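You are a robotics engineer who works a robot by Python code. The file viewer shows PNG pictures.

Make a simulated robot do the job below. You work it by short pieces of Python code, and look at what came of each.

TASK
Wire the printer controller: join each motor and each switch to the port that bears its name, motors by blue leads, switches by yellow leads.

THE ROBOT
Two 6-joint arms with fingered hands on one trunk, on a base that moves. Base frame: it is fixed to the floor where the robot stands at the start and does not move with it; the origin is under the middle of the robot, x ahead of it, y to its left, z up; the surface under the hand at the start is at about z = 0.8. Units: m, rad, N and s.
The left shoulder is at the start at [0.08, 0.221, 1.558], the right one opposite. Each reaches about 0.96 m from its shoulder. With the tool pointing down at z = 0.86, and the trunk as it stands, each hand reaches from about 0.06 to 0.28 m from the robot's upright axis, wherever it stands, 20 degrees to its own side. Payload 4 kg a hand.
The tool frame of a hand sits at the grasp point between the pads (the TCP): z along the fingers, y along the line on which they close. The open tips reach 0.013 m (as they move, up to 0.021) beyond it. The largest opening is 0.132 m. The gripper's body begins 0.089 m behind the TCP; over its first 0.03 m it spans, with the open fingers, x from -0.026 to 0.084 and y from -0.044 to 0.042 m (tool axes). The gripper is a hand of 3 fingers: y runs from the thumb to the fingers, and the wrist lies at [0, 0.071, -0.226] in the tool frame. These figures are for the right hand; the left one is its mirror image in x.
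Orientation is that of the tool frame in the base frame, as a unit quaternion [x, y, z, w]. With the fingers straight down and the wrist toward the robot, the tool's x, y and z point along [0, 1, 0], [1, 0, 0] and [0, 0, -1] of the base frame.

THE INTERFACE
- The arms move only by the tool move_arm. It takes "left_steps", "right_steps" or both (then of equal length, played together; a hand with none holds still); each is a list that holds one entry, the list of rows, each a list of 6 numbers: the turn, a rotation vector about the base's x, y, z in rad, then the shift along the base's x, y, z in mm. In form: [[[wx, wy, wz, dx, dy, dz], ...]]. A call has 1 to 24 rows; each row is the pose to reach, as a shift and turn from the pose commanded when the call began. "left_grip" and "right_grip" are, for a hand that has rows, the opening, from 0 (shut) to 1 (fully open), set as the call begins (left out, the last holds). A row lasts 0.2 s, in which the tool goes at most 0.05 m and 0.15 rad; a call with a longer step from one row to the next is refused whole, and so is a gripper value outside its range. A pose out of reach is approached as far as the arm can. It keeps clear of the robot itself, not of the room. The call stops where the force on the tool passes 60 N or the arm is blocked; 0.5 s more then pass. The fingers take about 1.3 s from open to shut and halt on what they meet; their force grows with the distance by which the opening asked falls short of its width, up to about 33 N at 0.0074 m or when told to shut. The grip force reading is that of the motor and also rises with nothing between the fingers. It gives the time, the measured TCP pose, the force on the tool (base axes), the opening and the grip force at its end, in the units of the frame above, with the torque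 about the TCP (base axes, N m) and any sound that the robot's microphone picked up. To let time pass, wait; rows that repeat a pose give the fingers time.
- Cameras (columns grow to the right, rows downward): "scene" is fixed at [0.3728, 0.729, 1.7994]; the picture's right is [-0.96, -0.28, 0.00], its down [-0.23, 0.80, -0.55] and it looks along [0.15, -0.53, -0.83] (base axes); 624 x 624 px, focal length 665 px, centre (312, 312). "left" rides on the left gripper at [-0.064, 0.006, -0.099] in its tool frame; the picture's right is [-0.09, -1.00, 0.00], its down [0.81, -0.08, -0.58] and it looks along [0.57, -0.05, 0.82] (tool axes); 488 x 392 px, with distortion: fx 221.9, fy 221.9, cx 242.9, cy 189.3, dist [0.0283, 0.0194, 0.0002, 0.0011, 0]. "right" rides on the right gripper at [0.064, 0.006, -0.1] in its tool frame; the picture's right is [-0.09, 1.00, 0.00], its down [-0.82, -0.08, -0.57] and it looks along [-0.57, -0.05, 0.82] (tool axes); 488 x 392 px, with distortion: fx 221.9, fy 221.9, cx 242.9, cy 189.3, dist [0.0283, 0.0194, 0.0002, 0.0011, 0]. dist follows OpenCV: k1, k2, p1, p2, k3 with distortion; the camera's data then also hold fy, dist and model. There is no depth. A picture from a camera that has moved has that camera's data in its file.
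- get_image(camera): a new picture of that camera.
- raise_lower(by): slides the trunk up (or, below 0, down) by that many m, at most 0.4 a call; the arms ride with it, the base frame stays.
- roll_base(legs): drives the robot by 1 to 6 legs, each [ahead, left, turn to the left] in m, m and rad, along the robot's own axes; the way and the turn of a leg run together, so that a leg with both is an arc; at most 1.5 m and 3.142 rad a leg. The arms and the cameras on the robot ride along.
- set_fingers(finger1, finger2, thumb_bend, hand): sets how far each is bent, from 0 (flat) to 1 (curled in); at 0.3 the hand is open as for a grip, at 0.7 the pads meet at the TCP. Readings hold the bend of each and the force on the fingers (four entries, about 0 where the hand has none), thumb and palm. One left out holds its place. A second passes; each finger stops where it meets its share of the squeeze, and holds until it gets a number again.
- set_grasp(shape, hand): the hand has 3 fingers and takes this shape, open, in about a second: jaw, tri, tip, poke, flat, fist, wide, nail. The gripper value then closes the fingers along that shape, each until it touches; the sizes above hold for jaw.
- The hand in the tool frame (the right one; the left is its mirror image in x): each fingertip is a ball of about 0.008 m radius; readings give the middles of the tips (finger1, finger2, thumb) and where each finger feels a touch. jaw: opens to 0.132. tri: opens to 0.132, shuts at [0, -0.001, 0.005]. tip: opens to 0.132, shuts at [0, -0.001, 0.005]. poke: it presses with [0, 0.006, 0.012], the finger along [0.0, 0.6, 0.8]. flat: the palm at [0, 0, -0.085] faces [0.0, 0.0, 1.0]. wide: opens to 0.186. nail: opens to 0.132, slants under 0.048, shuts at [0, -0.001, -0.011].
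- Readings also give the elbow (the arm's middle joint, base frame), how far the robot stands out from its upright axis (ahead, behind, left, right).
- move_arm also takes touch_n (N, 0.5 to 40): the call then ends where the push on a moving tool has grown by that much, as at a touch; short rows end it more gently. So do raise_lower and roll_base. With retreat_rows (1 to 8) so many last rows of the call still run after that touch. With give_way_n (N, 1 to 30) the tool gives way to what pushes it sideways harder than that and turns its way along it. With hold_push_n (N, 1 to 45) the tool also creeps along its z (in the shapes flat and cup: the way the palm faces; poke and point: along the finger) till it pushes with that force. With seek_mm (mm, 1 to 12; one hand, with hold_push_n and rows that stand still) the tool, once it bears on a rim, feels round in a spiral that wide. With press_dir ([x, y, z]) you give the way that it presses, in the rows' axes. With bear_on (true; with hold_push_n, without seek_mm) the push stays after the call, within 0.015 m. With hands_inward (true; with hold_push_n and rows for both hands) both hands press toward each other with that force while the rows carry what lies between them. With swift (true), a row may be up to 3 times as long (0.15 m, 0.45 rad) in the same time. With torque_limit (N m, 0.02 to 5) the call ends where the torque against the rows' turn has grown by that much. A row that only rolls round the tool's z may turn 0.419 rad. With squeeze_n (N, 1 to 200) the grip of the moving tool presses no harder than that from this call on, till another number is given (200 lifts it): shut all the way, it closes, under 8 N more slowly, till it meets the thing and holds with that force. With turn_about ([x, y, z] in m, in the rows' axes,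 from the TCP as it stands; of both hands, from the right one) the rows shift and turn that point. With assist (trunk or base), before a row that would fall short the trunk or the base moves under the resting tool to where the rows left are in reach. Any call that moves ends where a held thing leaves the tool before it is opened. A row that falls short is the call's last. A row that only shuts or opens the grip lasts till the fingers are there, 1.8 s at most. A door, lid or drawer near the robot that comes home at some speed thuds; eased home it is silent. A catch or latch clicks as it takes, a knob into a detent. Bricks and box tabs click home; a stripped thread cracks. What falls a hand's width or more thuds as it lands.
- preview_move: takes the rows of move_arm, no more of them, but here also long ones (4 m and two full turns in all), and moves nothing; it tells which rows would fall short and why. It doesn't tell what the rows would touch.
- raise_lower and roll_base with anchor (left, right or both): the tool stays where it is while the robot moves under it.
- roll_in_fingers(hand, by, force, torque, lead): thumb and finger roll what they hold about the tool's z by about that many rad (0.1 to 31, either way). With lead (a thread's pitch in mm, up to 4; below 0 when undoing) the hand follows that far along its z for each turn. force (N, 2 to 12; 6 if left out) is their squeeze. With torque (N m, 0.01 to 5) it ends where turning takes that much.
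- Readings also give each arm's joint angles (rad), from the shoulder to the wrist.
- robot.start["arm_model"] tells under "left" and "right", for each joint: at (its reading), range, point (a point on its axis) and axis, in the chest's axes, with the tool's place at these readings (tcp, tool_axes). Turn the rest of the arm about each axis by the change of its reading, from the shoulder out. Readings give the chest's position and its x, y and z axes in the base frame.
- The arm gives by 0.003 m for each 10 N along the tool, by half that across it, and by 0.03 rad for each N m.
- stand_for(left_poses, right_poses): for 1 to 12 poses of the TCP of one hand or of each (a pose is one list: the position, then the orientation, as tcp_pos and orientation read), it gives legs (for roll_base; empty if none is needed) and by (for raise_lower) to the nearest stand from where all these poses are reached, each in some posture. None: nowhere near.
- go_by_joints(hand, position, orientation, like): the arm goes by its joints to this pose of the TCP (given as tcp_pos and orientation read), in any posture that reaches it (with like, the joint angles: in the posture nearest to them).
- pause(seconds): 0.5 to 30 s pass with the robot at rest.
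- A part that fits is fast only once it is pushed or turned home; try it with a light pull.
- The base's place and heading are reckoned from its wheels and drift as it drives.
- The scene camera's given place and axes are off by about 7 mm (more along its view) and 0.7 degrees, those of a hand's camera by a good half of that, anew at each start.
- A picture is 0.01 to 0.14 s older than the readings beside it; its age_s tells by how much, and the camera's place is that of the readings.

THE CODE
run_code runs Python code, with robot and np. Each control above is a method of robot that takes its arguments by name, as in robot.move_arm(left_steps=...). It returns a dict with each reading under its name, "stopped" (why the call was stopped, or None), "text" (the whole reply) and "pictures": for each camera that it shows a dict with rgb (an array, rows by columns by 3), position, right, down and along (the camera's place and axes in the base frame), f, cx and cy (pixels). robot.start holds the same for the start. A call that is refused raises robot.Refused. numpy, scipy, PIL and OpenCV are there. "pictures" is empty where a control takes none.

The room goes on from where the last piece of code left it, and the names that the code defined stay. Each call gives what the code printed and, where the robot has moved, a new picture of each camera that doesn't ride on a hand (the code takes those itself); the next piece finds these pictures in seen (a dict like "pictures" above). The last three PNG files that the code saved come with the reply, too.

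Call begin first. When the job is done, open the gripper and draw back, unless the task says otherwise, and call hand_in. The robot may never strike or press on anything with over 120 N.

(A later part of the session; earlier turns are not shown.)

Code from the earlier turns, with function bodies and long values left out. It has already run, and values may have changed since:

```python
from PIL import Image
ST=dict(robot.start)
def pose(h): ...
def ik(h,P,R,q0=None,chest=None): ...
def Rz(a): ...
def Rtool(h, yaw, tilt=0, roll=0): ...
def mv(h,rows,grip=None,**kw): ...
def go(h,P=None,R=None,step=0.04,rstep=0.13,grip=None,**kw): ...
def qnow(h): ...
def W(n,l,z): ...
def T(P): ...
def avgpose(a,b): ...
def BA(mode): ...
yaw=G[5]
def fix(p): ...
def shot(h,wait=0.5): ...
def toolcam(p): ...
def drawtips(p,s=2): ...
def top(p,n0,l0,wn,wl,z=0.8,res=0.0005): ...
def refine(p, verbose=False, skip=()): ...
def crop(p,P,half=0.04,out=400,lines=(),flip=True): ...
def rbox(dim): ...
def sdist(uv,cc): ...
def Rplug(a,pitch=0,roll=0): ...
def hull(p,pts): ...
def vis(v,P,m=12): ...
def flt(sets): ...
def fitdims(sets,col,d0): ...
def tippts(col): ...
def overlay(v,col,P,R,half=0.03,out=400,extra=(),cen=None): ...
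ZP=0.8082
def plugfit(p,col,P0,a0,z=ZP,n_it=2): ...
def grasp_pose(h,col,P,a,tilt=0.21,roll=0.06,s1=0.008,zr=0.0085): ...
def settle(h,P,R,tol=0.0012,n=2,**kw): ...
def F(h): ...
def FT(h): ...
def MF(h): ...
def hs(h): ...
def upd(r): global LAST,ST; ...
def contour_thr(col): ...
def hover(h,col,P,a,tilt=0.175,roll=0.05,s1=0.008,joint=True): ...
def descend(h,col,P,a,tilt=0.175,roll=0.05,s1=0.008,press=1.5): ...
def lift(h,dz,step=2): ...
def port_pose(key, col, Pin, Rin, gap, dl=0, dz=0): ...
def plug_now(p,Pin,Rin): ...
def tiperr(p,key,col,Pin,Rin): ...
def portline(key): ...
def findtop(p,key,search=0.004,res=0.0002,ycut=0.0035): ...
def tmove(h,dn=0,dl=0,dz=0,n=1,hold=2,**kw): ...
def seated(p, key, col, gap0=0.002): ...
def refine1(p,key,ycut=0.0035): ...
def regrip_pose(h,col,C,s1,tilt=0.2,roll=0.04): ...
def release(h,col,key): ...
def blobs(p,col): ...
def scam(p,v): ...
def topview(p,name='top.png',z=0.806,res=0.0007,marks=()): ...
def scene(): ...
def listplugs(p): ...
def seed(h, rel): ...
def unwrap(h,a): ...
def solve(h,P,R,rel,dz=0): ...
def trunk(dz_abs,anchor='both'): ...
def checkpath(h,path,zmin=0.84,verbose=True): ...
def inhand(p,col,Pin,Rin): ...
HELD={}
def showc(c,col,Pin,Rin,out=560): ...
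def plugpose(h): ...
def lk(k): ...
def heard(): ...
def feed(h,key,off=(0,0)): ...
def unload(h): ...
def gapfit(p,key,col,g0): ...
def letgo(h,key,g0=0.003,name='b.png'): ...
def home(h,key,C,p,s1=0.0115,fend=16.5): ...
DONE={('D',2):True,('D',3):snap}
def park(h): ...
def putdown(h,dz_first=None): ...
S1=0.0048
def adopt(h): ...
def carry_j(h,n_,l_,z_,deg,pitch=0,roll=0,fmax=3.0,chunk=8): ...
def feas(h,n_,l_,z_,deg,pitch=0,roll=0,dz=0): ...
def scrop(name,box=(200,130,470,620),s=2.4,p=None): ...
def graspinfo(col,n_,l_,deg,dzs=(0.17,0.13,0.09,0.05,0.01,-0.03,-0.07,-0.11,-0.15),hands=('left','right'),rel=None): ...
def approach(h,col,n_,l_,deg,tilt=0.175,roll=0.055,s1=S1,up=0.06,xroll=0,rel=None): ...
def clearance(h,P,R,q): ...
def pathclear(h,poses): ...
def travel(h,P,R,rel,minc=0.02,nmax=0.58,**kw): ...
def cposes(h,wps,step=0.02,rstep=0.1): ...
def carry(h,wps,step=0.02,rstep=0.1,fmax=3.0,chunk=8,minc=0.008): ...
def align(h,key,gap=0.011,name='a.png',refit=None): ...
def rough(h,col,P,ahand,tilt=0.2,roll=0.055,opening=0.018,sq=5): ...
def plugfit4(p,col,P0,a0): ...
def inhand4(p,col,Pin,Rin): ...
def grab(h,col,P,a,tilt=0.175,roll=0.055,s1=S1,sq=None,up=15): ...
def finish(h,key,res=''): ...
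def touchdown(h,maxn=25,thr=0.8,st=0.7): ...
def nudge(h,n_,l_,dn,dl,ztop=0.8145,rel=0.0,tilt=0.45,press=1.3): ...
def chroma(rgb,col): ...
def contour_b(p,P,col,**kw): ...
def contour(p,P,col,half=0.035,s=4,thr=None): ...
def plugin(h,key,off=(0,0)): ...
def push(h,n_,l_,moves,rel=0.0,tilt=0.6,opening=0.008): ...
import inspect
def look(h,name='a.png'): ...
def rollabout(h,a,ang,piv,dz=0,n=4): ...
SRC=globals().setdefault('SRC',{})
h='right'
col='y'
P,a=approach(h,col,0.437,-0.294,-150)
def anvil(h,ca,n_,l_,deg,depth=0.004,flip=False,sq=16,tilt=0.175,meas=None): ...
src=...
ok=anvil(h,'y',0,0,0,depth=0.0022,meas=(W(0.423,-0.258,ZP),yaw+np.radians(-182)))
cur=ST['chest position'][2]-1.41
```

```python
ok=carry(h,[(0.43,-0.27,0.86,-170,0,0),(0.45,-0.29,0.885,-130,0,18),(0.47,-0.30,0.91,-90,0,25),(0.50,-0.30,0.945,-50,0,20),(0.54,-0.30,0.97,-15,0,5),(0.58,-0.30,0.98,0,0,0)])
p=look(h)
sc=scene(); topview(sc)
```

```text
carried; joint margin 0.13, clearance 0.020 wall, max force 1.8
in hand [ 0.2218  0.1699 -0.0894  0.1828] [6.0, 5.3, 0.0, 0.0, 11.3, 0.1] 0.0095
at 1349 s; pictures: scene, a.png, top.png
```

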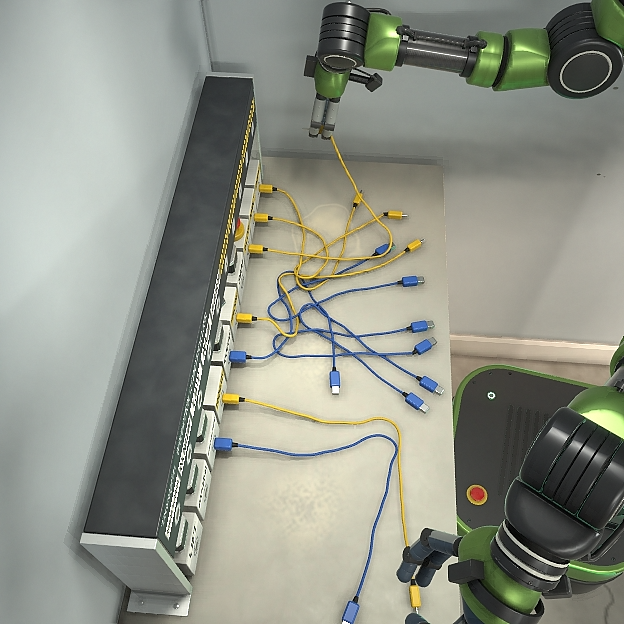

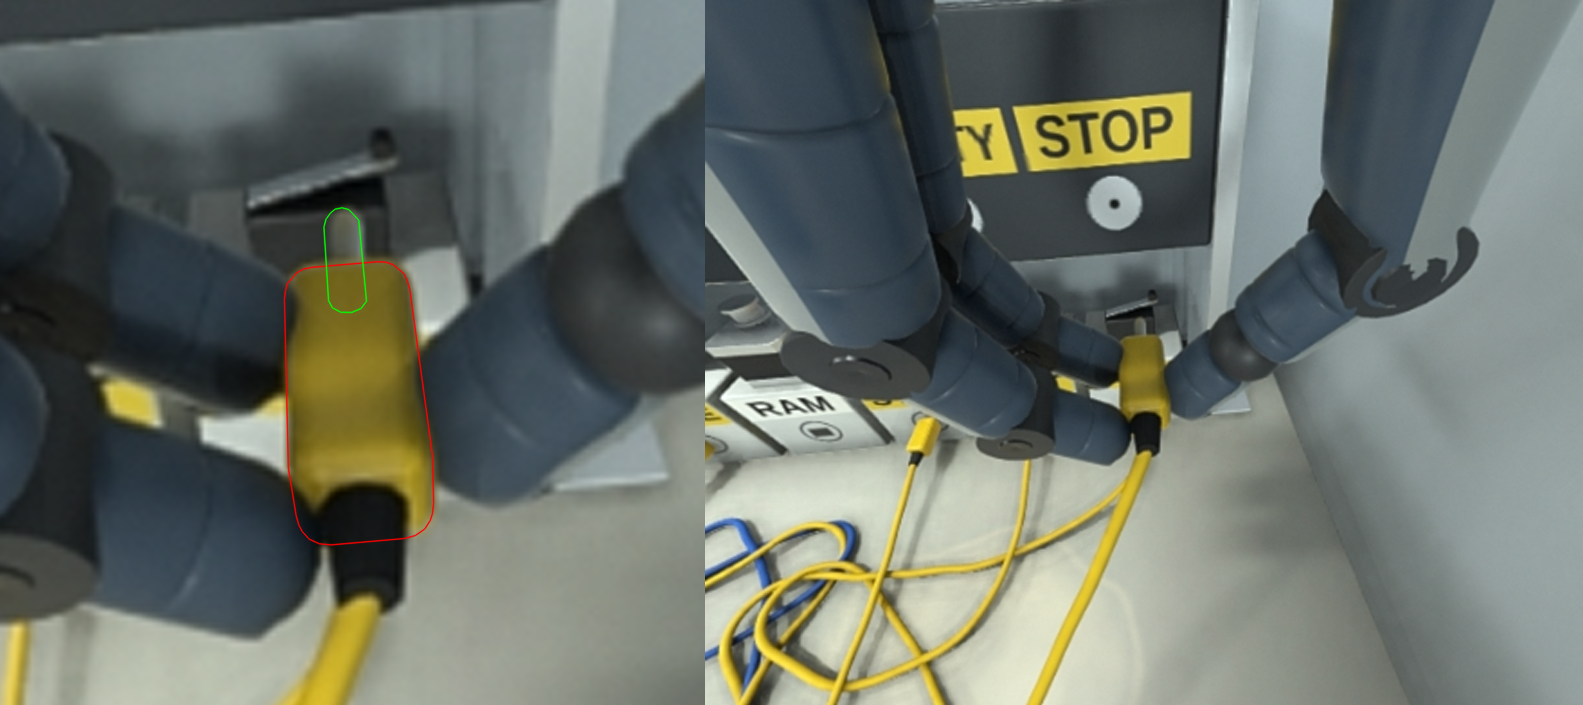

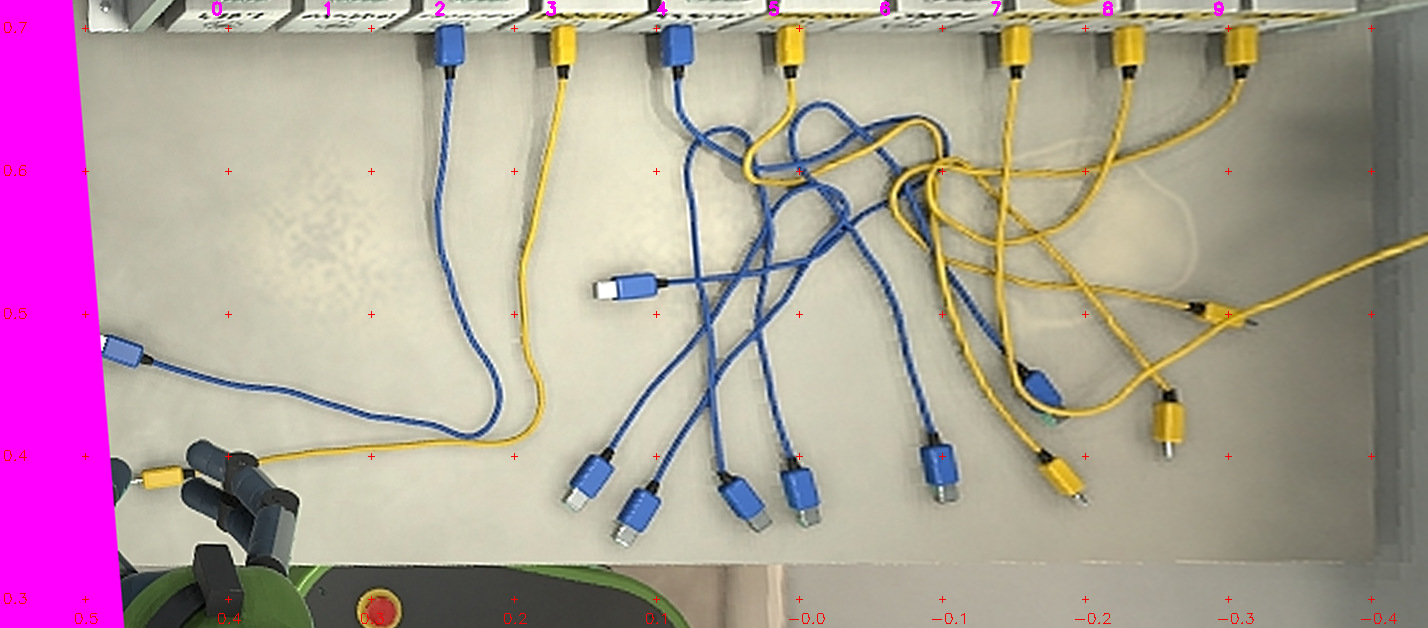

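```python
trunk(0.11)
ok=carry(h,[(0.635,-0.293,0.982,0,0,0)])
key=('U',9); p=align(h,key)
```

```text
carried; joint margin 0.45, clearance 0.040 wall, max force 1.0
in-hand fit [ 0.18 -0.09 -0.51  0.27] at pick [-0.   -0.   -0.    0.29]
tip [-9.7102  0.4634 -1.4873] [-0.6568 -0.0268 -0.2569] 0.93319184 [-0.0001 -0.0003 -0.0002]
at 1354 s; pictures: scene, a.png
```

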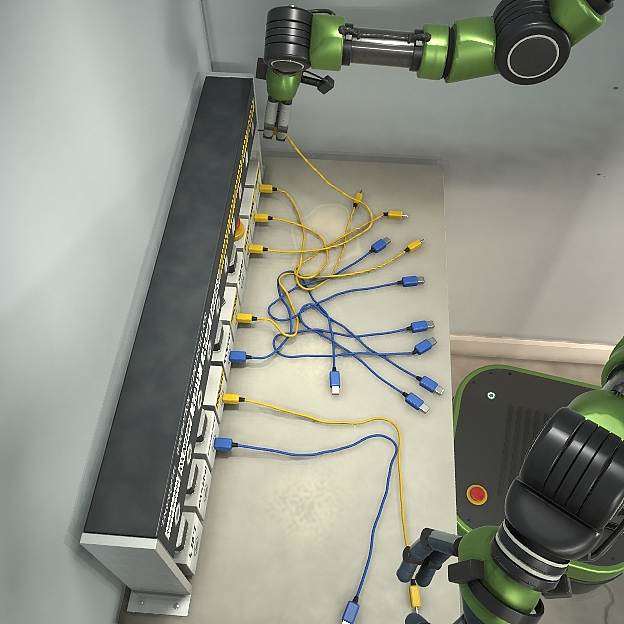

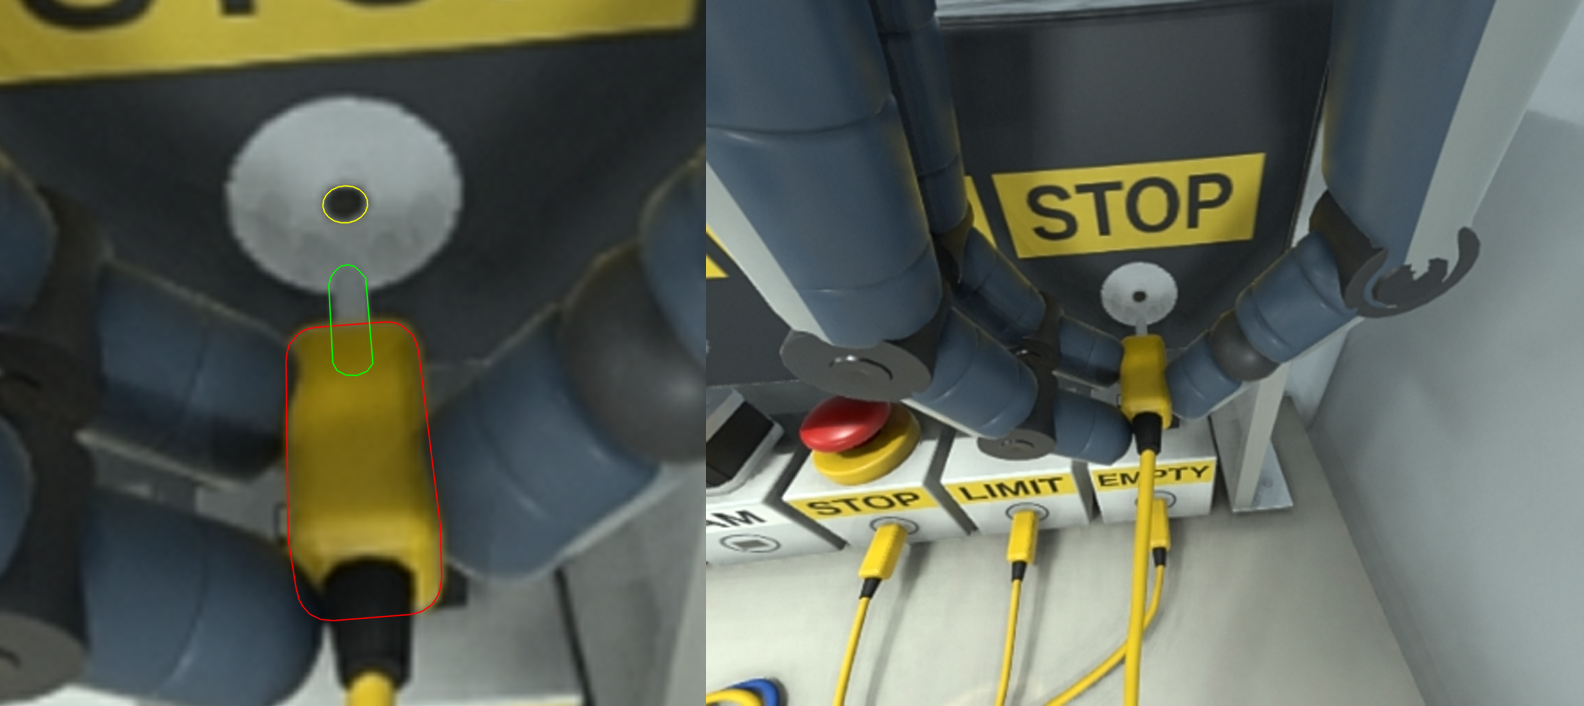

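```python
r=plugin(h,key); print(r)
```

```text
tip [-9.  -0.2  0.1] [-0.3  0.1  0.2] 0.9219922
tip [-5.1 -0.2  0.4] 0.89728564
>>> heard: snap
snap -1:-0.1 0:0.7 1:1.4 2:1.1 3:1.5 4:1.7 5:2.8 6:5.0 7:3.2 8:4.2 9:5.3 10:6.2 11:7.0 12:8.3(1.0,1.1) 13:9.6 14:11.0(0.3,1.5) 15:12.3(0.0,1.7) 16:8.7 tcp n 0.6787 [9.3, 7.4, 0.0, 0.0, 16.5, 0.0]
in hand now [-0.4  0.1 -0.1  0.3]
gap,lat [1.6 0.6] 0.16 0.9704549
regrip corr [-2.1  1.   1.1]
[8.3, 9.6, 0.0, 0.0, 19.1, 0.0] [ 0.1 -0.2  0.1]
NO SNAP 1.0 1.1 4.5 7.5 8.5 10.0 10.9 13.4 15.7 17.8 17.8 19.5 20.9 22.1 tcp n 0.6751 [10.6, 9.9, 0.1, 0.0, 20.7, 0.0]
gap,lat [-0.   0.4] 0.18 0.9660236
True
at 1399 s; pictures: scene, b.png
```

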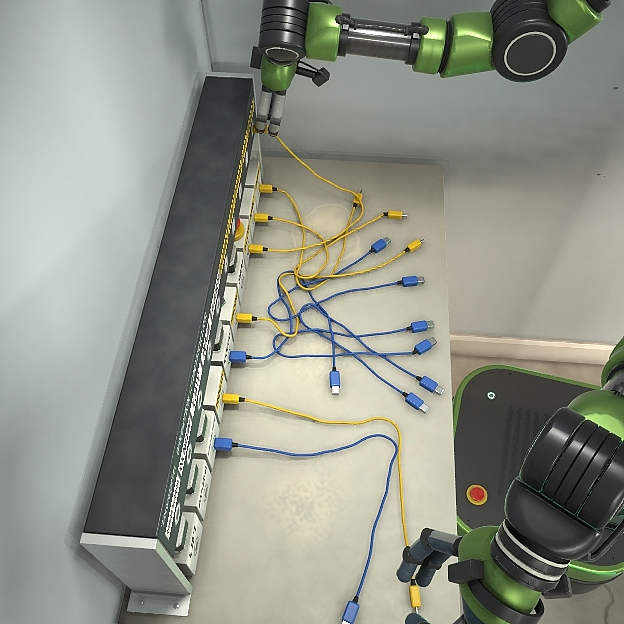

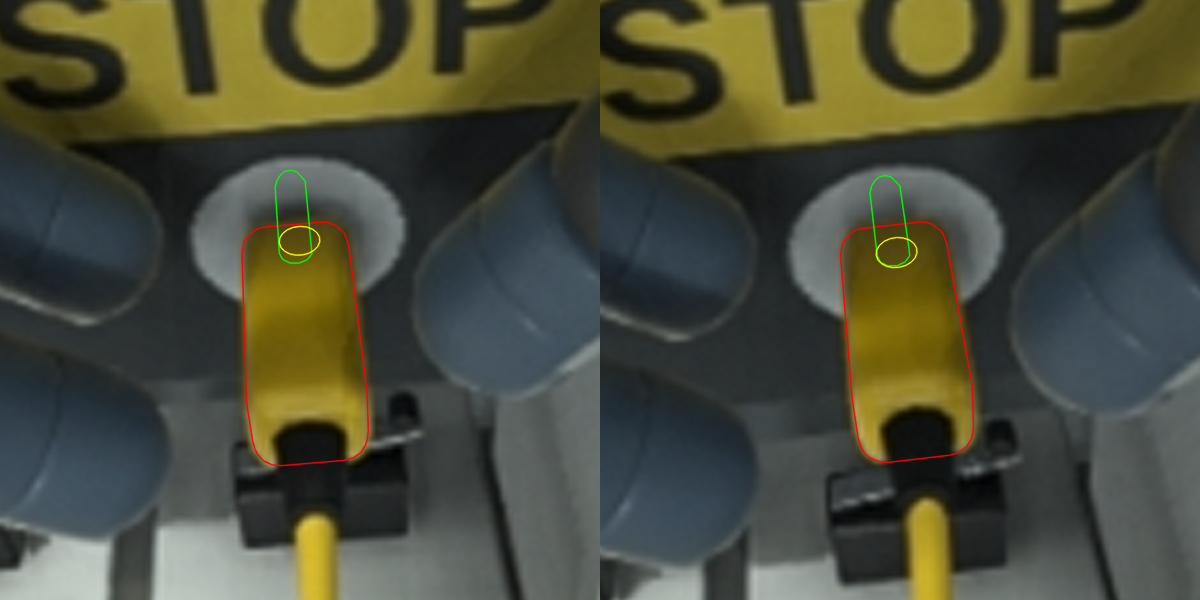

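```python
def finish(h,key,res=''):
    x,C,p,im1=letgo(h,key,0.005,None)
    if not(-0.002<x[0]<0.0085 and abs(x[1])<0.003):
        Image.fromarray(im1).save('b.png'); print('check by eye'); return False
    snap=home(h,key,C,p,fend=11.5 if res=='snap' else 16.5) or res=='snap'
    x,C,p,im2=letgo(h,key,0.001,None)
    Image.fromarray(np.hstack([im1,im2])).save('b.png')
    DONE[key]=snap; return snap
tmove(h,-25,0,25,n=3,hold=0); tmove(h,-60,10,20,n=4,hold=0)
park(h); sc=scene(); topview(sc); listplugs(sc)
graspinfo('b',0.445,-0.168,-140)
graspinfo('b',0.445,-0.168,220,hands=('left',),rel=220)
```

```text
b [[0.453, -0.177], [0.394, -0.097], [0.377, 0.001], [0.371, 0.041], [0.687, 0.086], [0.519, 0.115], [0.363, 0.113], [0.387, 0.146], [0.688, 0.245], [0.474, 0.474]]
y [[0.688, -0.308], [0.498, -0.294], [0.424, -0.257], [0.688, -0.229], [0.386, -0.182], [0.688, -0.15], [0.688, 0.007], [0.688, 0.166], [0.386, 0.447]]
b 0.445 -0.168 -140 l: [0.17] 0.27/0.14 q7 2.7; [0.13] 0.14/0.07 q7 2.9; [0.09] 0.07/0.02 q7 2.9; [0.05] 0.02/-- q7 3.0;
b 0.445 -0.168 -140 r: [0.13] 0.33/0.18 q7 1.0; [0.09] 0.18/0.05 q7 1.0; [0.05] 0.05/-- q7 1.1;
b 0.445 -0.168 220 l: [0.17] 0.27/0.14 q7 2.7; [0.13] 0.14/0.07 q7 2.9; [0.09] 0.07/0.02 q7 2.9; [0.05] 0.02/-- q7 3.0;
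at 1402 s; pictures: scene, top.png
```

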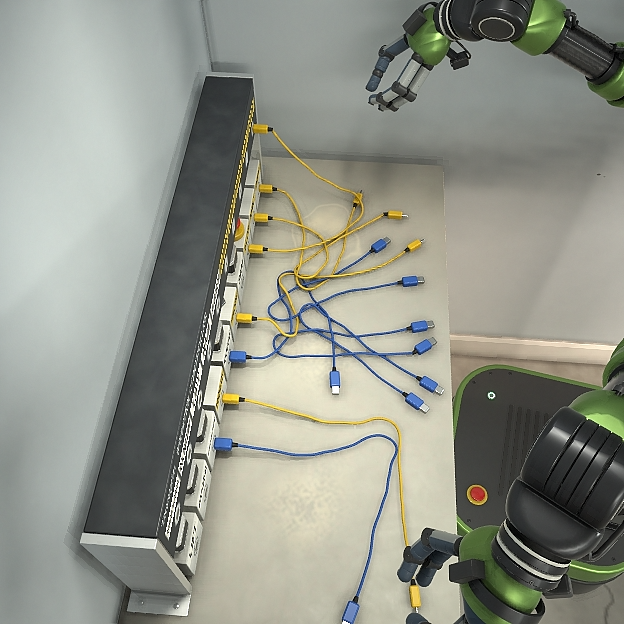

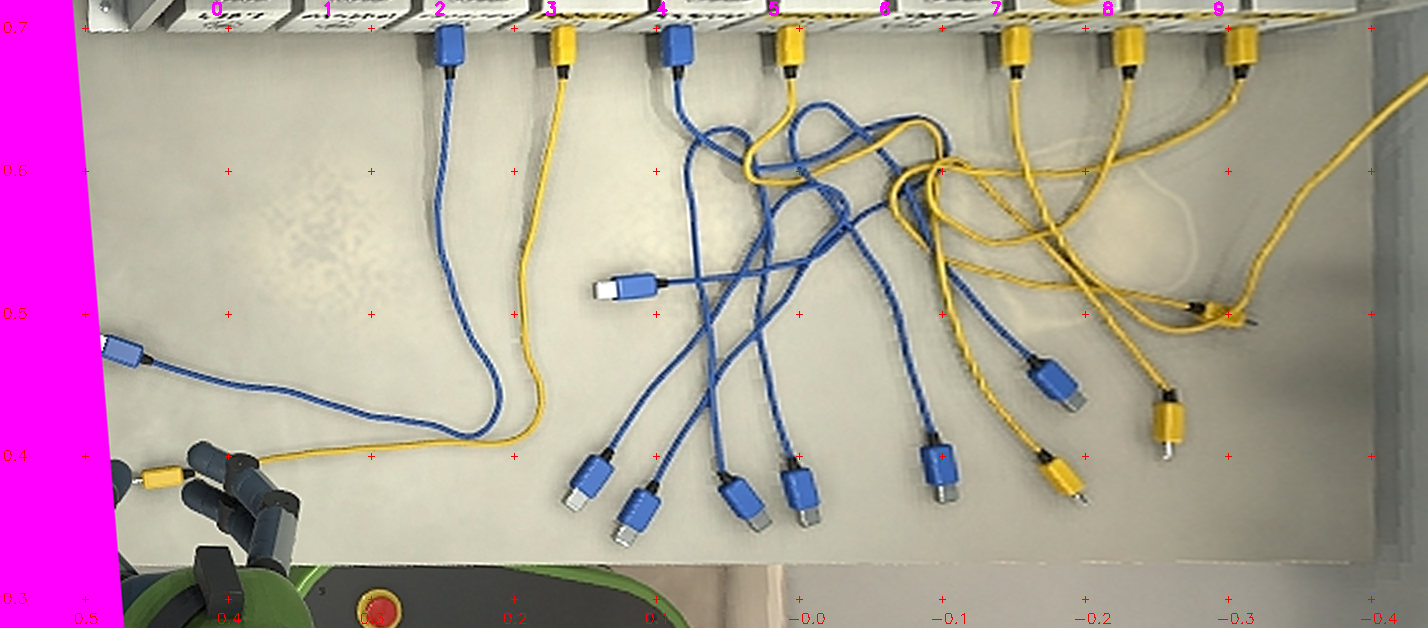

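```python
graspinfo('y',0.386,-0.182,-140,hands=('right',))
trunk(0.16); h='right'; col='y'
P,a=approach(h,col,0.386,-0.182,-140)
```

```text
y 0.386 -0.182 -140 r: [0.17] 0.37/0.23 q7 0.9; [0.13] 0.23/0.10 q7 1.0; [0.09] 0.10/-- q7 1.1;
plug [ 0.3871 -0.1821  0.8082] -139.2 0.1
plug [ 0.3872 -0.1822  0.8082] -139.2717947339299 0.12604891400957285
at 1413 s; pictures: scene, a.png
```

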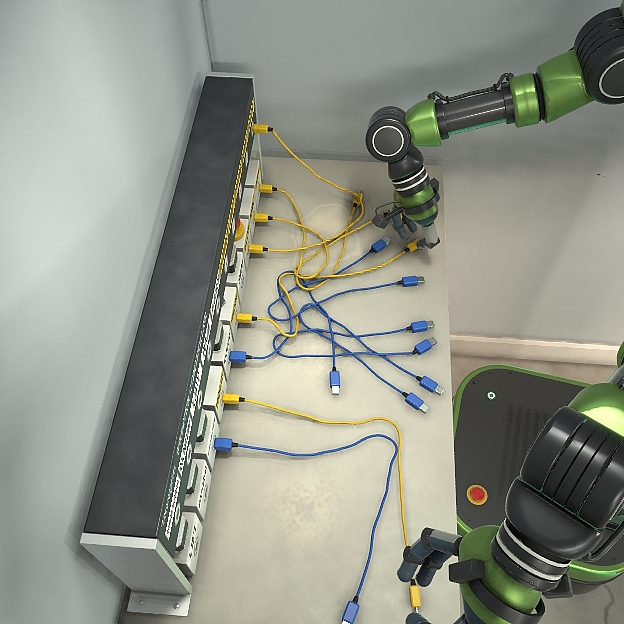

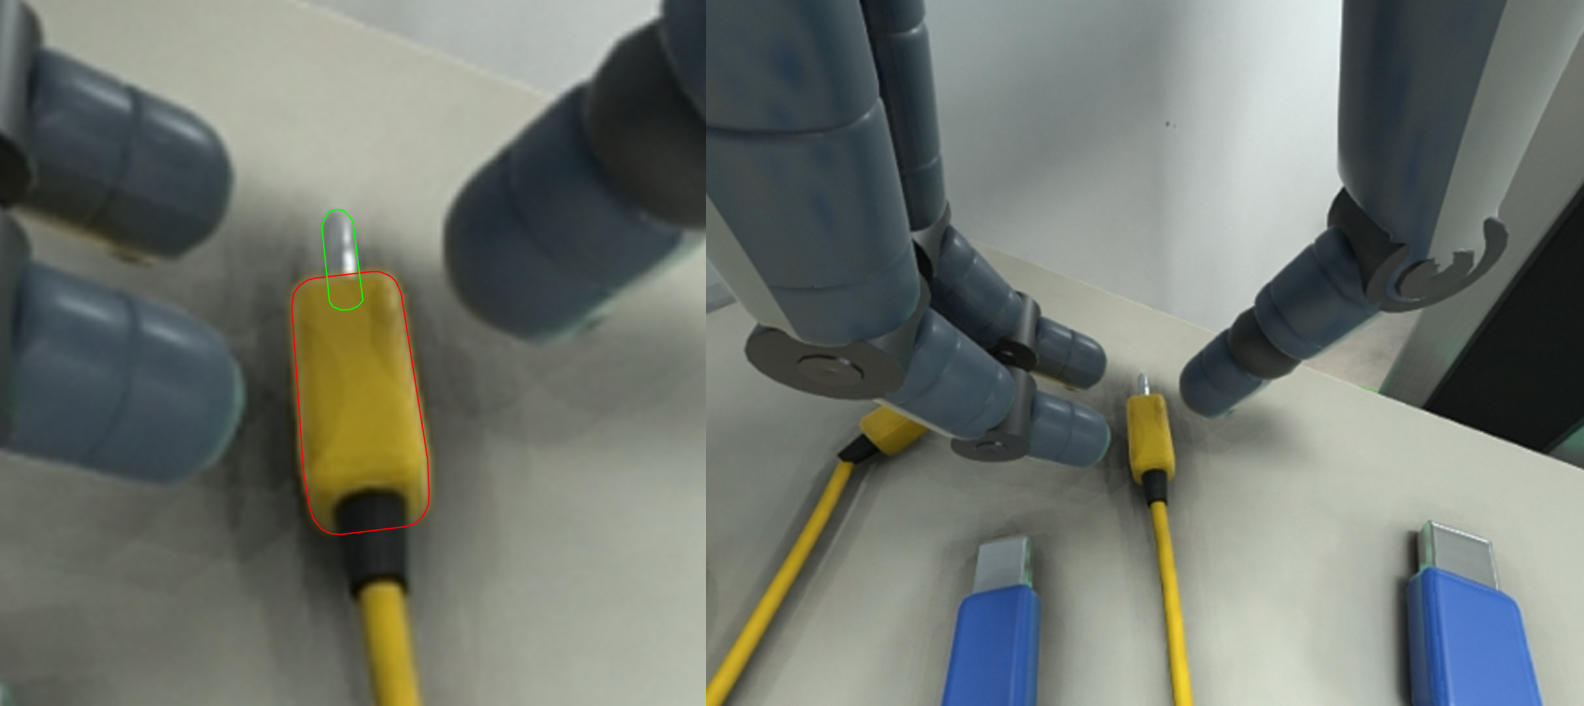

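```python
ok=grab(h,col,P,a)
if ok:
    adopt(h); trunk(0.145)
    print([feas(h,*w) for w in [(0.39,-0.19,0.84,-140,0,5),(0.41,-0.25,0.845,-140,0,5),(0.425,-0.305,0.84,-138,0,5),(0.425,-0.31,0.815,-138,0,0)]])
    ok=carry(h,[(0.39,-0.19,0.84,-140,0,5),(0.41,-0.25,0.845,-140,0,5),(0.425,-0.305,0.838,-138,0,5),(0.425,-0.308,0.825,-138,0,0)],step=0.012,chunk=4)
    p=look(h); sc=scene(); topview(sc)
```

```text
down: z-err -0.8 [1.0, 0.0, 0.0, 0.1, 3.0, 0.1] [[0.0161, 0.0168, 0.0149], None, [0.0053, -0.0204, 0.0142]]
Pin [-3.2282 -1.5239  8.6053] off [ 1.2671 -0.3313  0.2018] dyaw 0.1 pitch 0.0 0.15
Pin [-3.3825 -1.63    9.4253] pitch 0.7 [0.4, 0.0, 0.0, 0.1, 2.7, 0.0]
0.0115 [2.7, 2.1, 0.0, 0.0, 4.8, 0.0] [[0.0102, 0.0062, 0.0045], [-0.0107, 0.0063, 0.0054], [0.0006, -0.0074, 0.0037]]
moved in hand [ 0.652   0.4206 -0.7338  1.7841  0.2586]
[np.float64(0.25), np.float64(0.2), np.float64(0.21), np.float64(0.29)]
carried; joint margin 0.20, clearance 0.022 wall, max force 1.6
in hand [-0.0882 -0.1496  1.1175  0.2662] [2.6, 2.1, 0.0, 0.1, 4.8, 0.1] 0.0115
at 1432 s; pictures: scene, b.png, a.png, top.png
```

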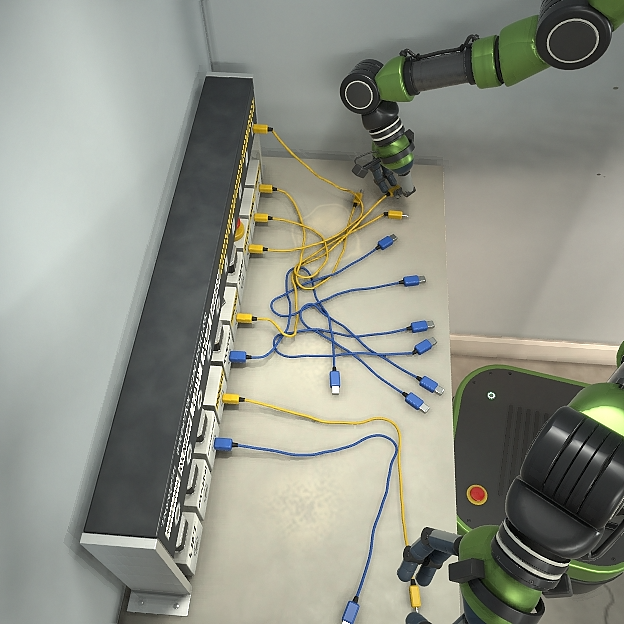

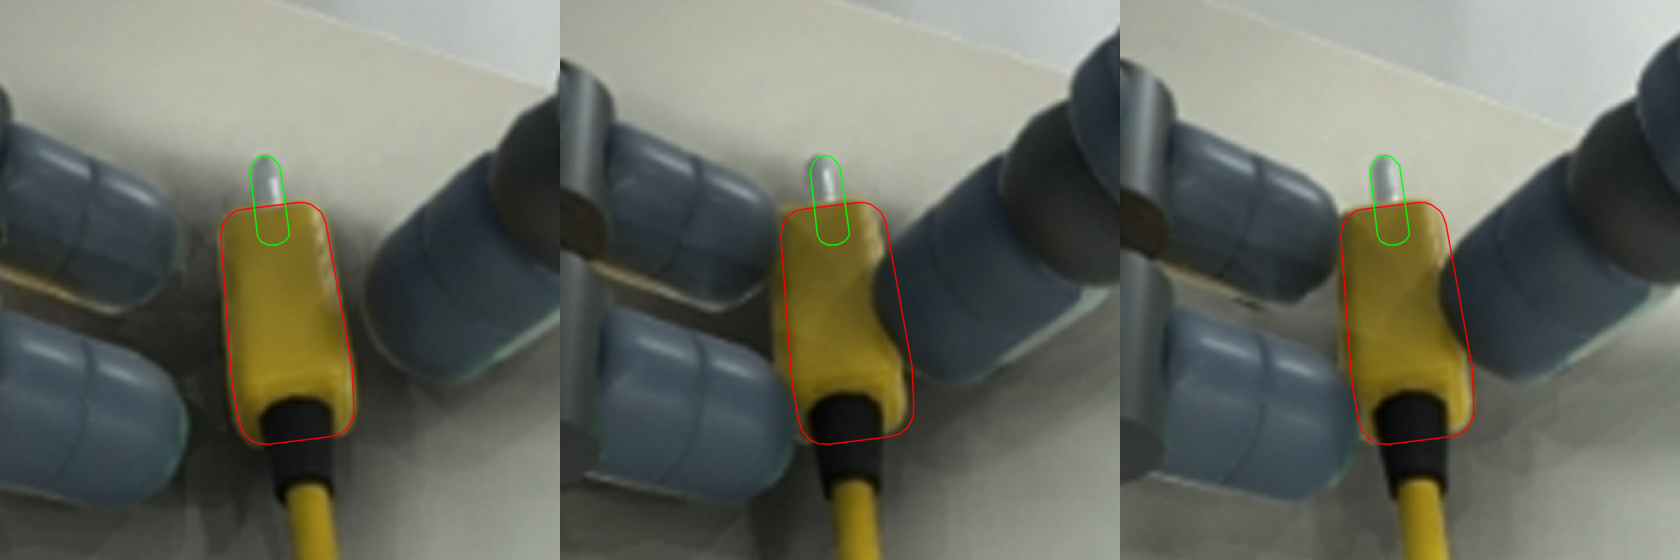

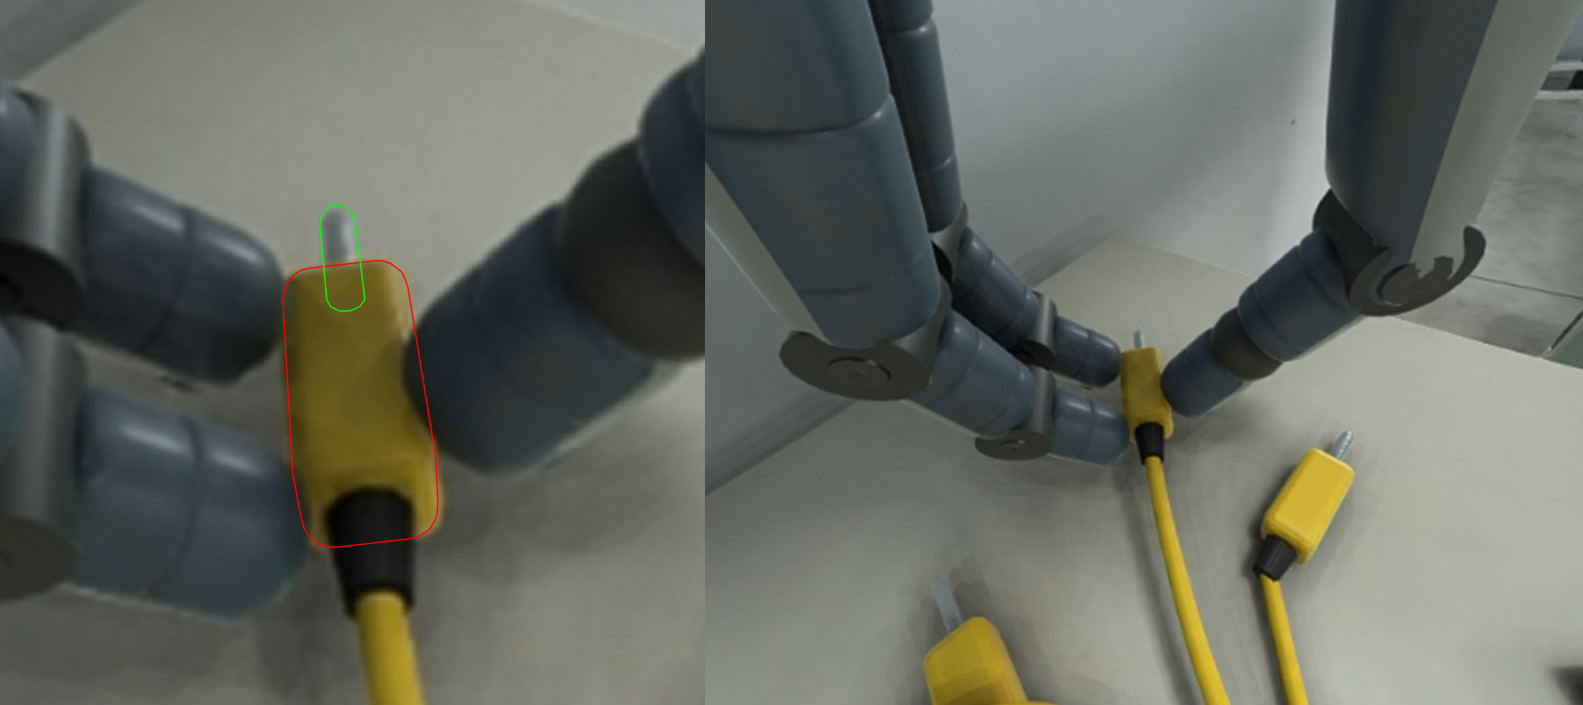

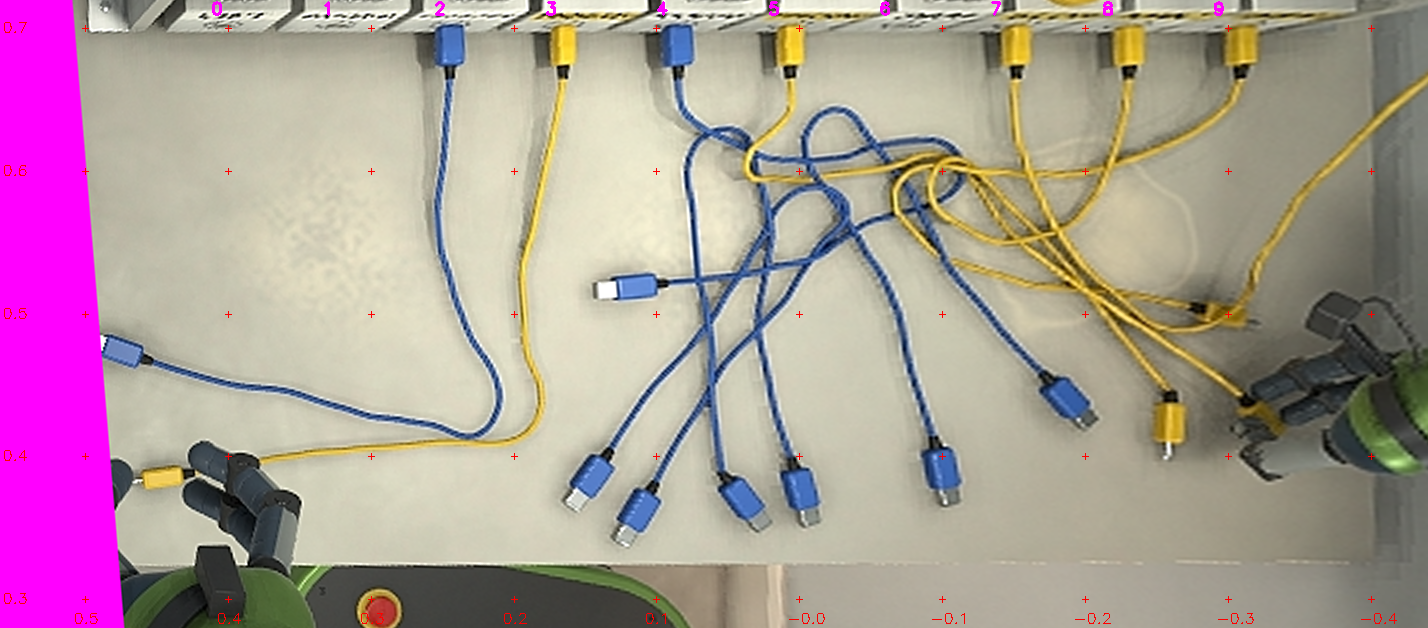

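```python
C,a=putdown(h); print(T(C),np.degrees(a-yaw))
tmove(h,-25,10,25,n=3,hold=0); lift(h,30,10)
travel(h,W(0.36,-0.30,1.12),Rtool('right',yaw+0.0,0.7),0.0)
trunk(0.16); sc=scene(); topview(sc); listplugs(sc)
graspinfo('b',0.44,-0.187,225,hands=('left',),rel=225)
```

```text
[ 0.4268 -0.31    0.8064] -138.1946890764047
b [[0.441, -0.185], [0.392, -0.098], [0.377, 0.001], [0.371, 0.041], [0.688, 0.086], [0.519, 0.115], [0.363, 0.113], [0.387, 0.146], [0.688, 0.245], [0.474, 0.474]]
y [[0.688, -0.308], [0.428, -0.307], [0.499, -0.296], [0.424, -0.257], [0.688, -0.229], [0.477, -0.233], [0.688, -0.15], [0.688, 0.007], [0.688, 0.166], [0.386, 0.447]]
b 0.44 -0.187 225 l: [0.17] 0.02/-- q7 3.0;
at 1449 s; pictures: scene, top.png
```

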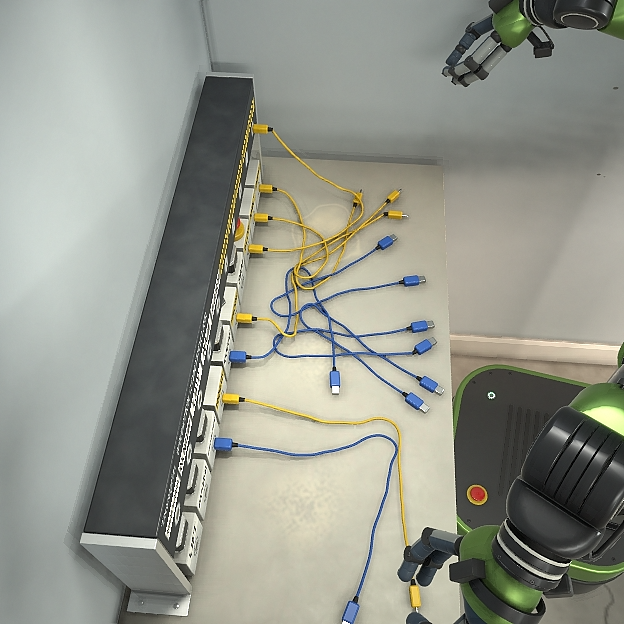

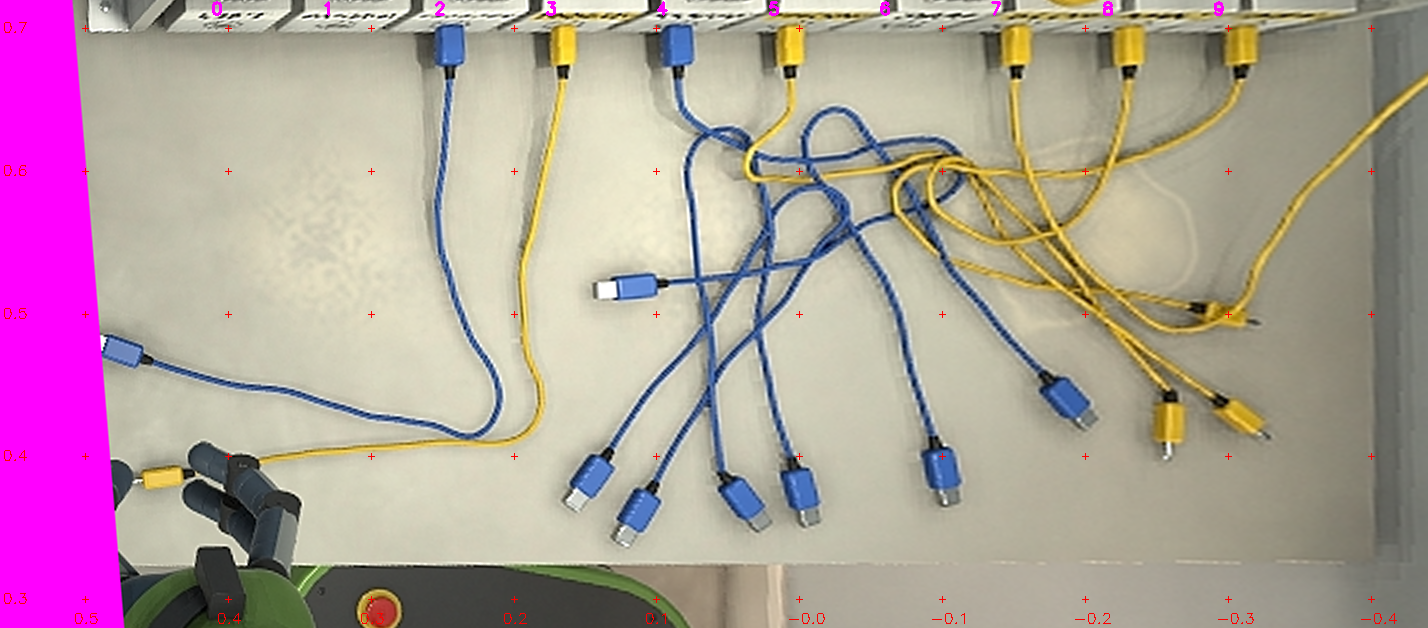

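```python
trunk(0.14); h='right'; col='b'
P,a=approach(h,col,0.441,-0.185,-135)
```

```text
plug [ 0.4409 -0.185   0.8082] -137.6 0.32
plug [ 0.4397 -0.1849  0.8082] -137.02008483833706 0.34258337122565763
at 1458 s; pictures: scene, a.png
```

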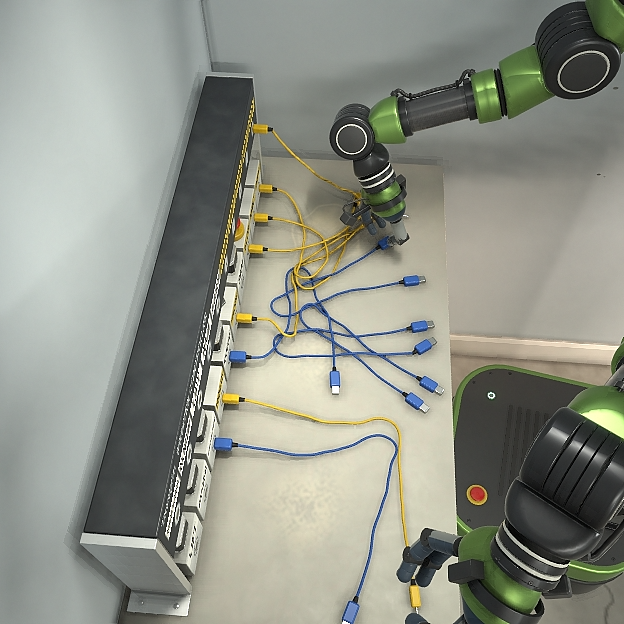

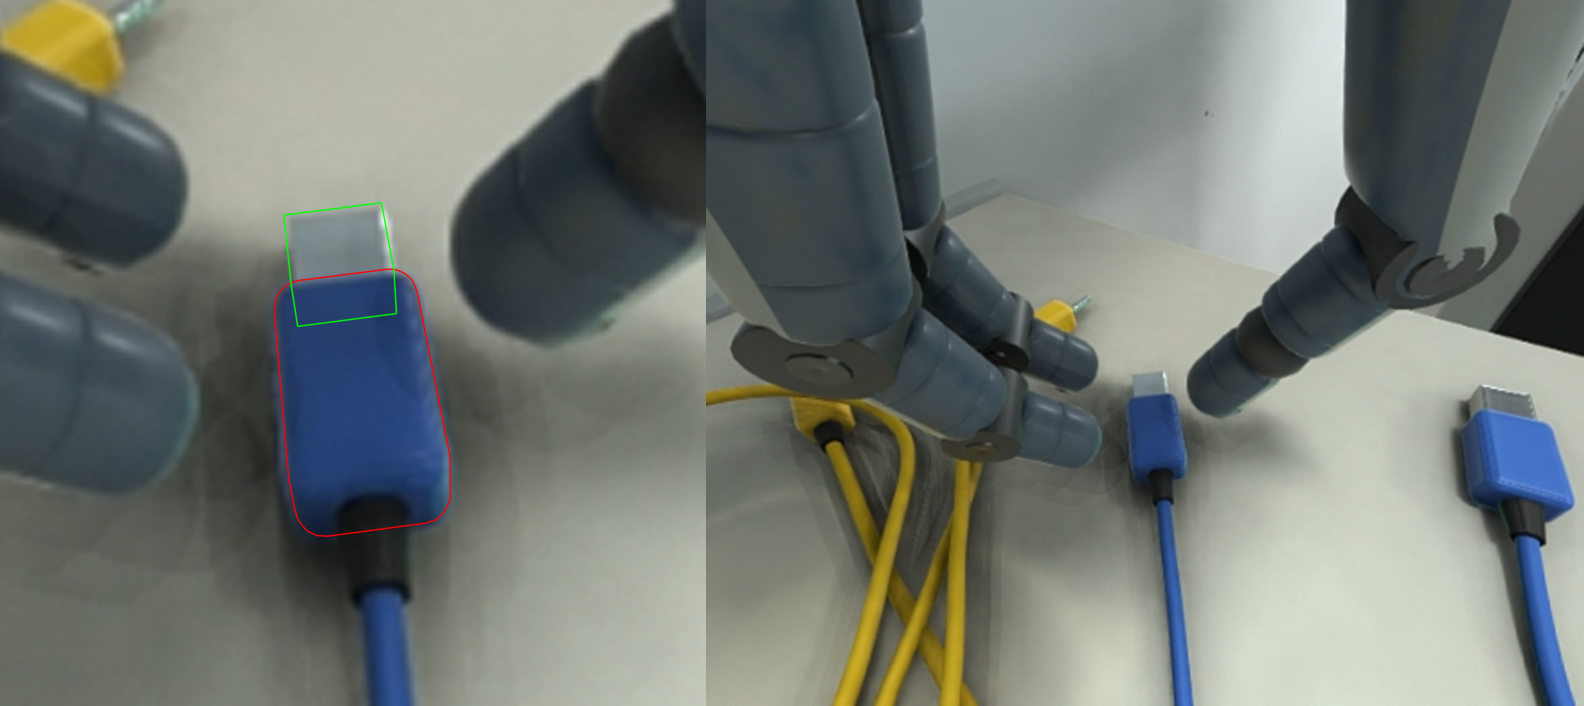

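```python
ok=grab(h,col,P,a)
if ok:
    ok=carry(h,[(0.43,-0.16,0.825,-180,0,0)],step=0.012,chunk=4)
    p=look(h)
```

```text
down: z-err 1.2 [1.2, 0.0, 0.0, 0.1, 0.4, 0.0] [[0.016, 0.0187, 0.0152], None, [0.005, -0.0228, 0.0147]]
Pin [-3.9261  0.9186  9.5896] off [ 2.0978  2.2214 -0.6293] dyaw -0.9 pitch -2.7 0.28
Pin [-1.0001 -0.852   8.3085] pitch 2.6 [1.4, 0.0, 0.0, 0.0, 0.8, 0.0]
0.0147 [2.7, 3.2, 0.0, 0.0, 6.0, 0.0] [[0.0121, 0.0085, 0.0036], [-0.0112, 0.0081, 0.0042], [0.0001, -0.009, 0.0046]]
moved in hand [ 0.3148 -0.3335 -0.6768 -2.282   0.2718]
carried; joint margin 0.30, clearance 0.055 table, max force 0.6
in hand [-0.068  -0.5889 -1.8199  0.2077] [2.4, 3.4, 0.0, 0.1, 5.9, 0.0] 0.0122
at 1473 s; pictures: scene, b.png, a.png
```

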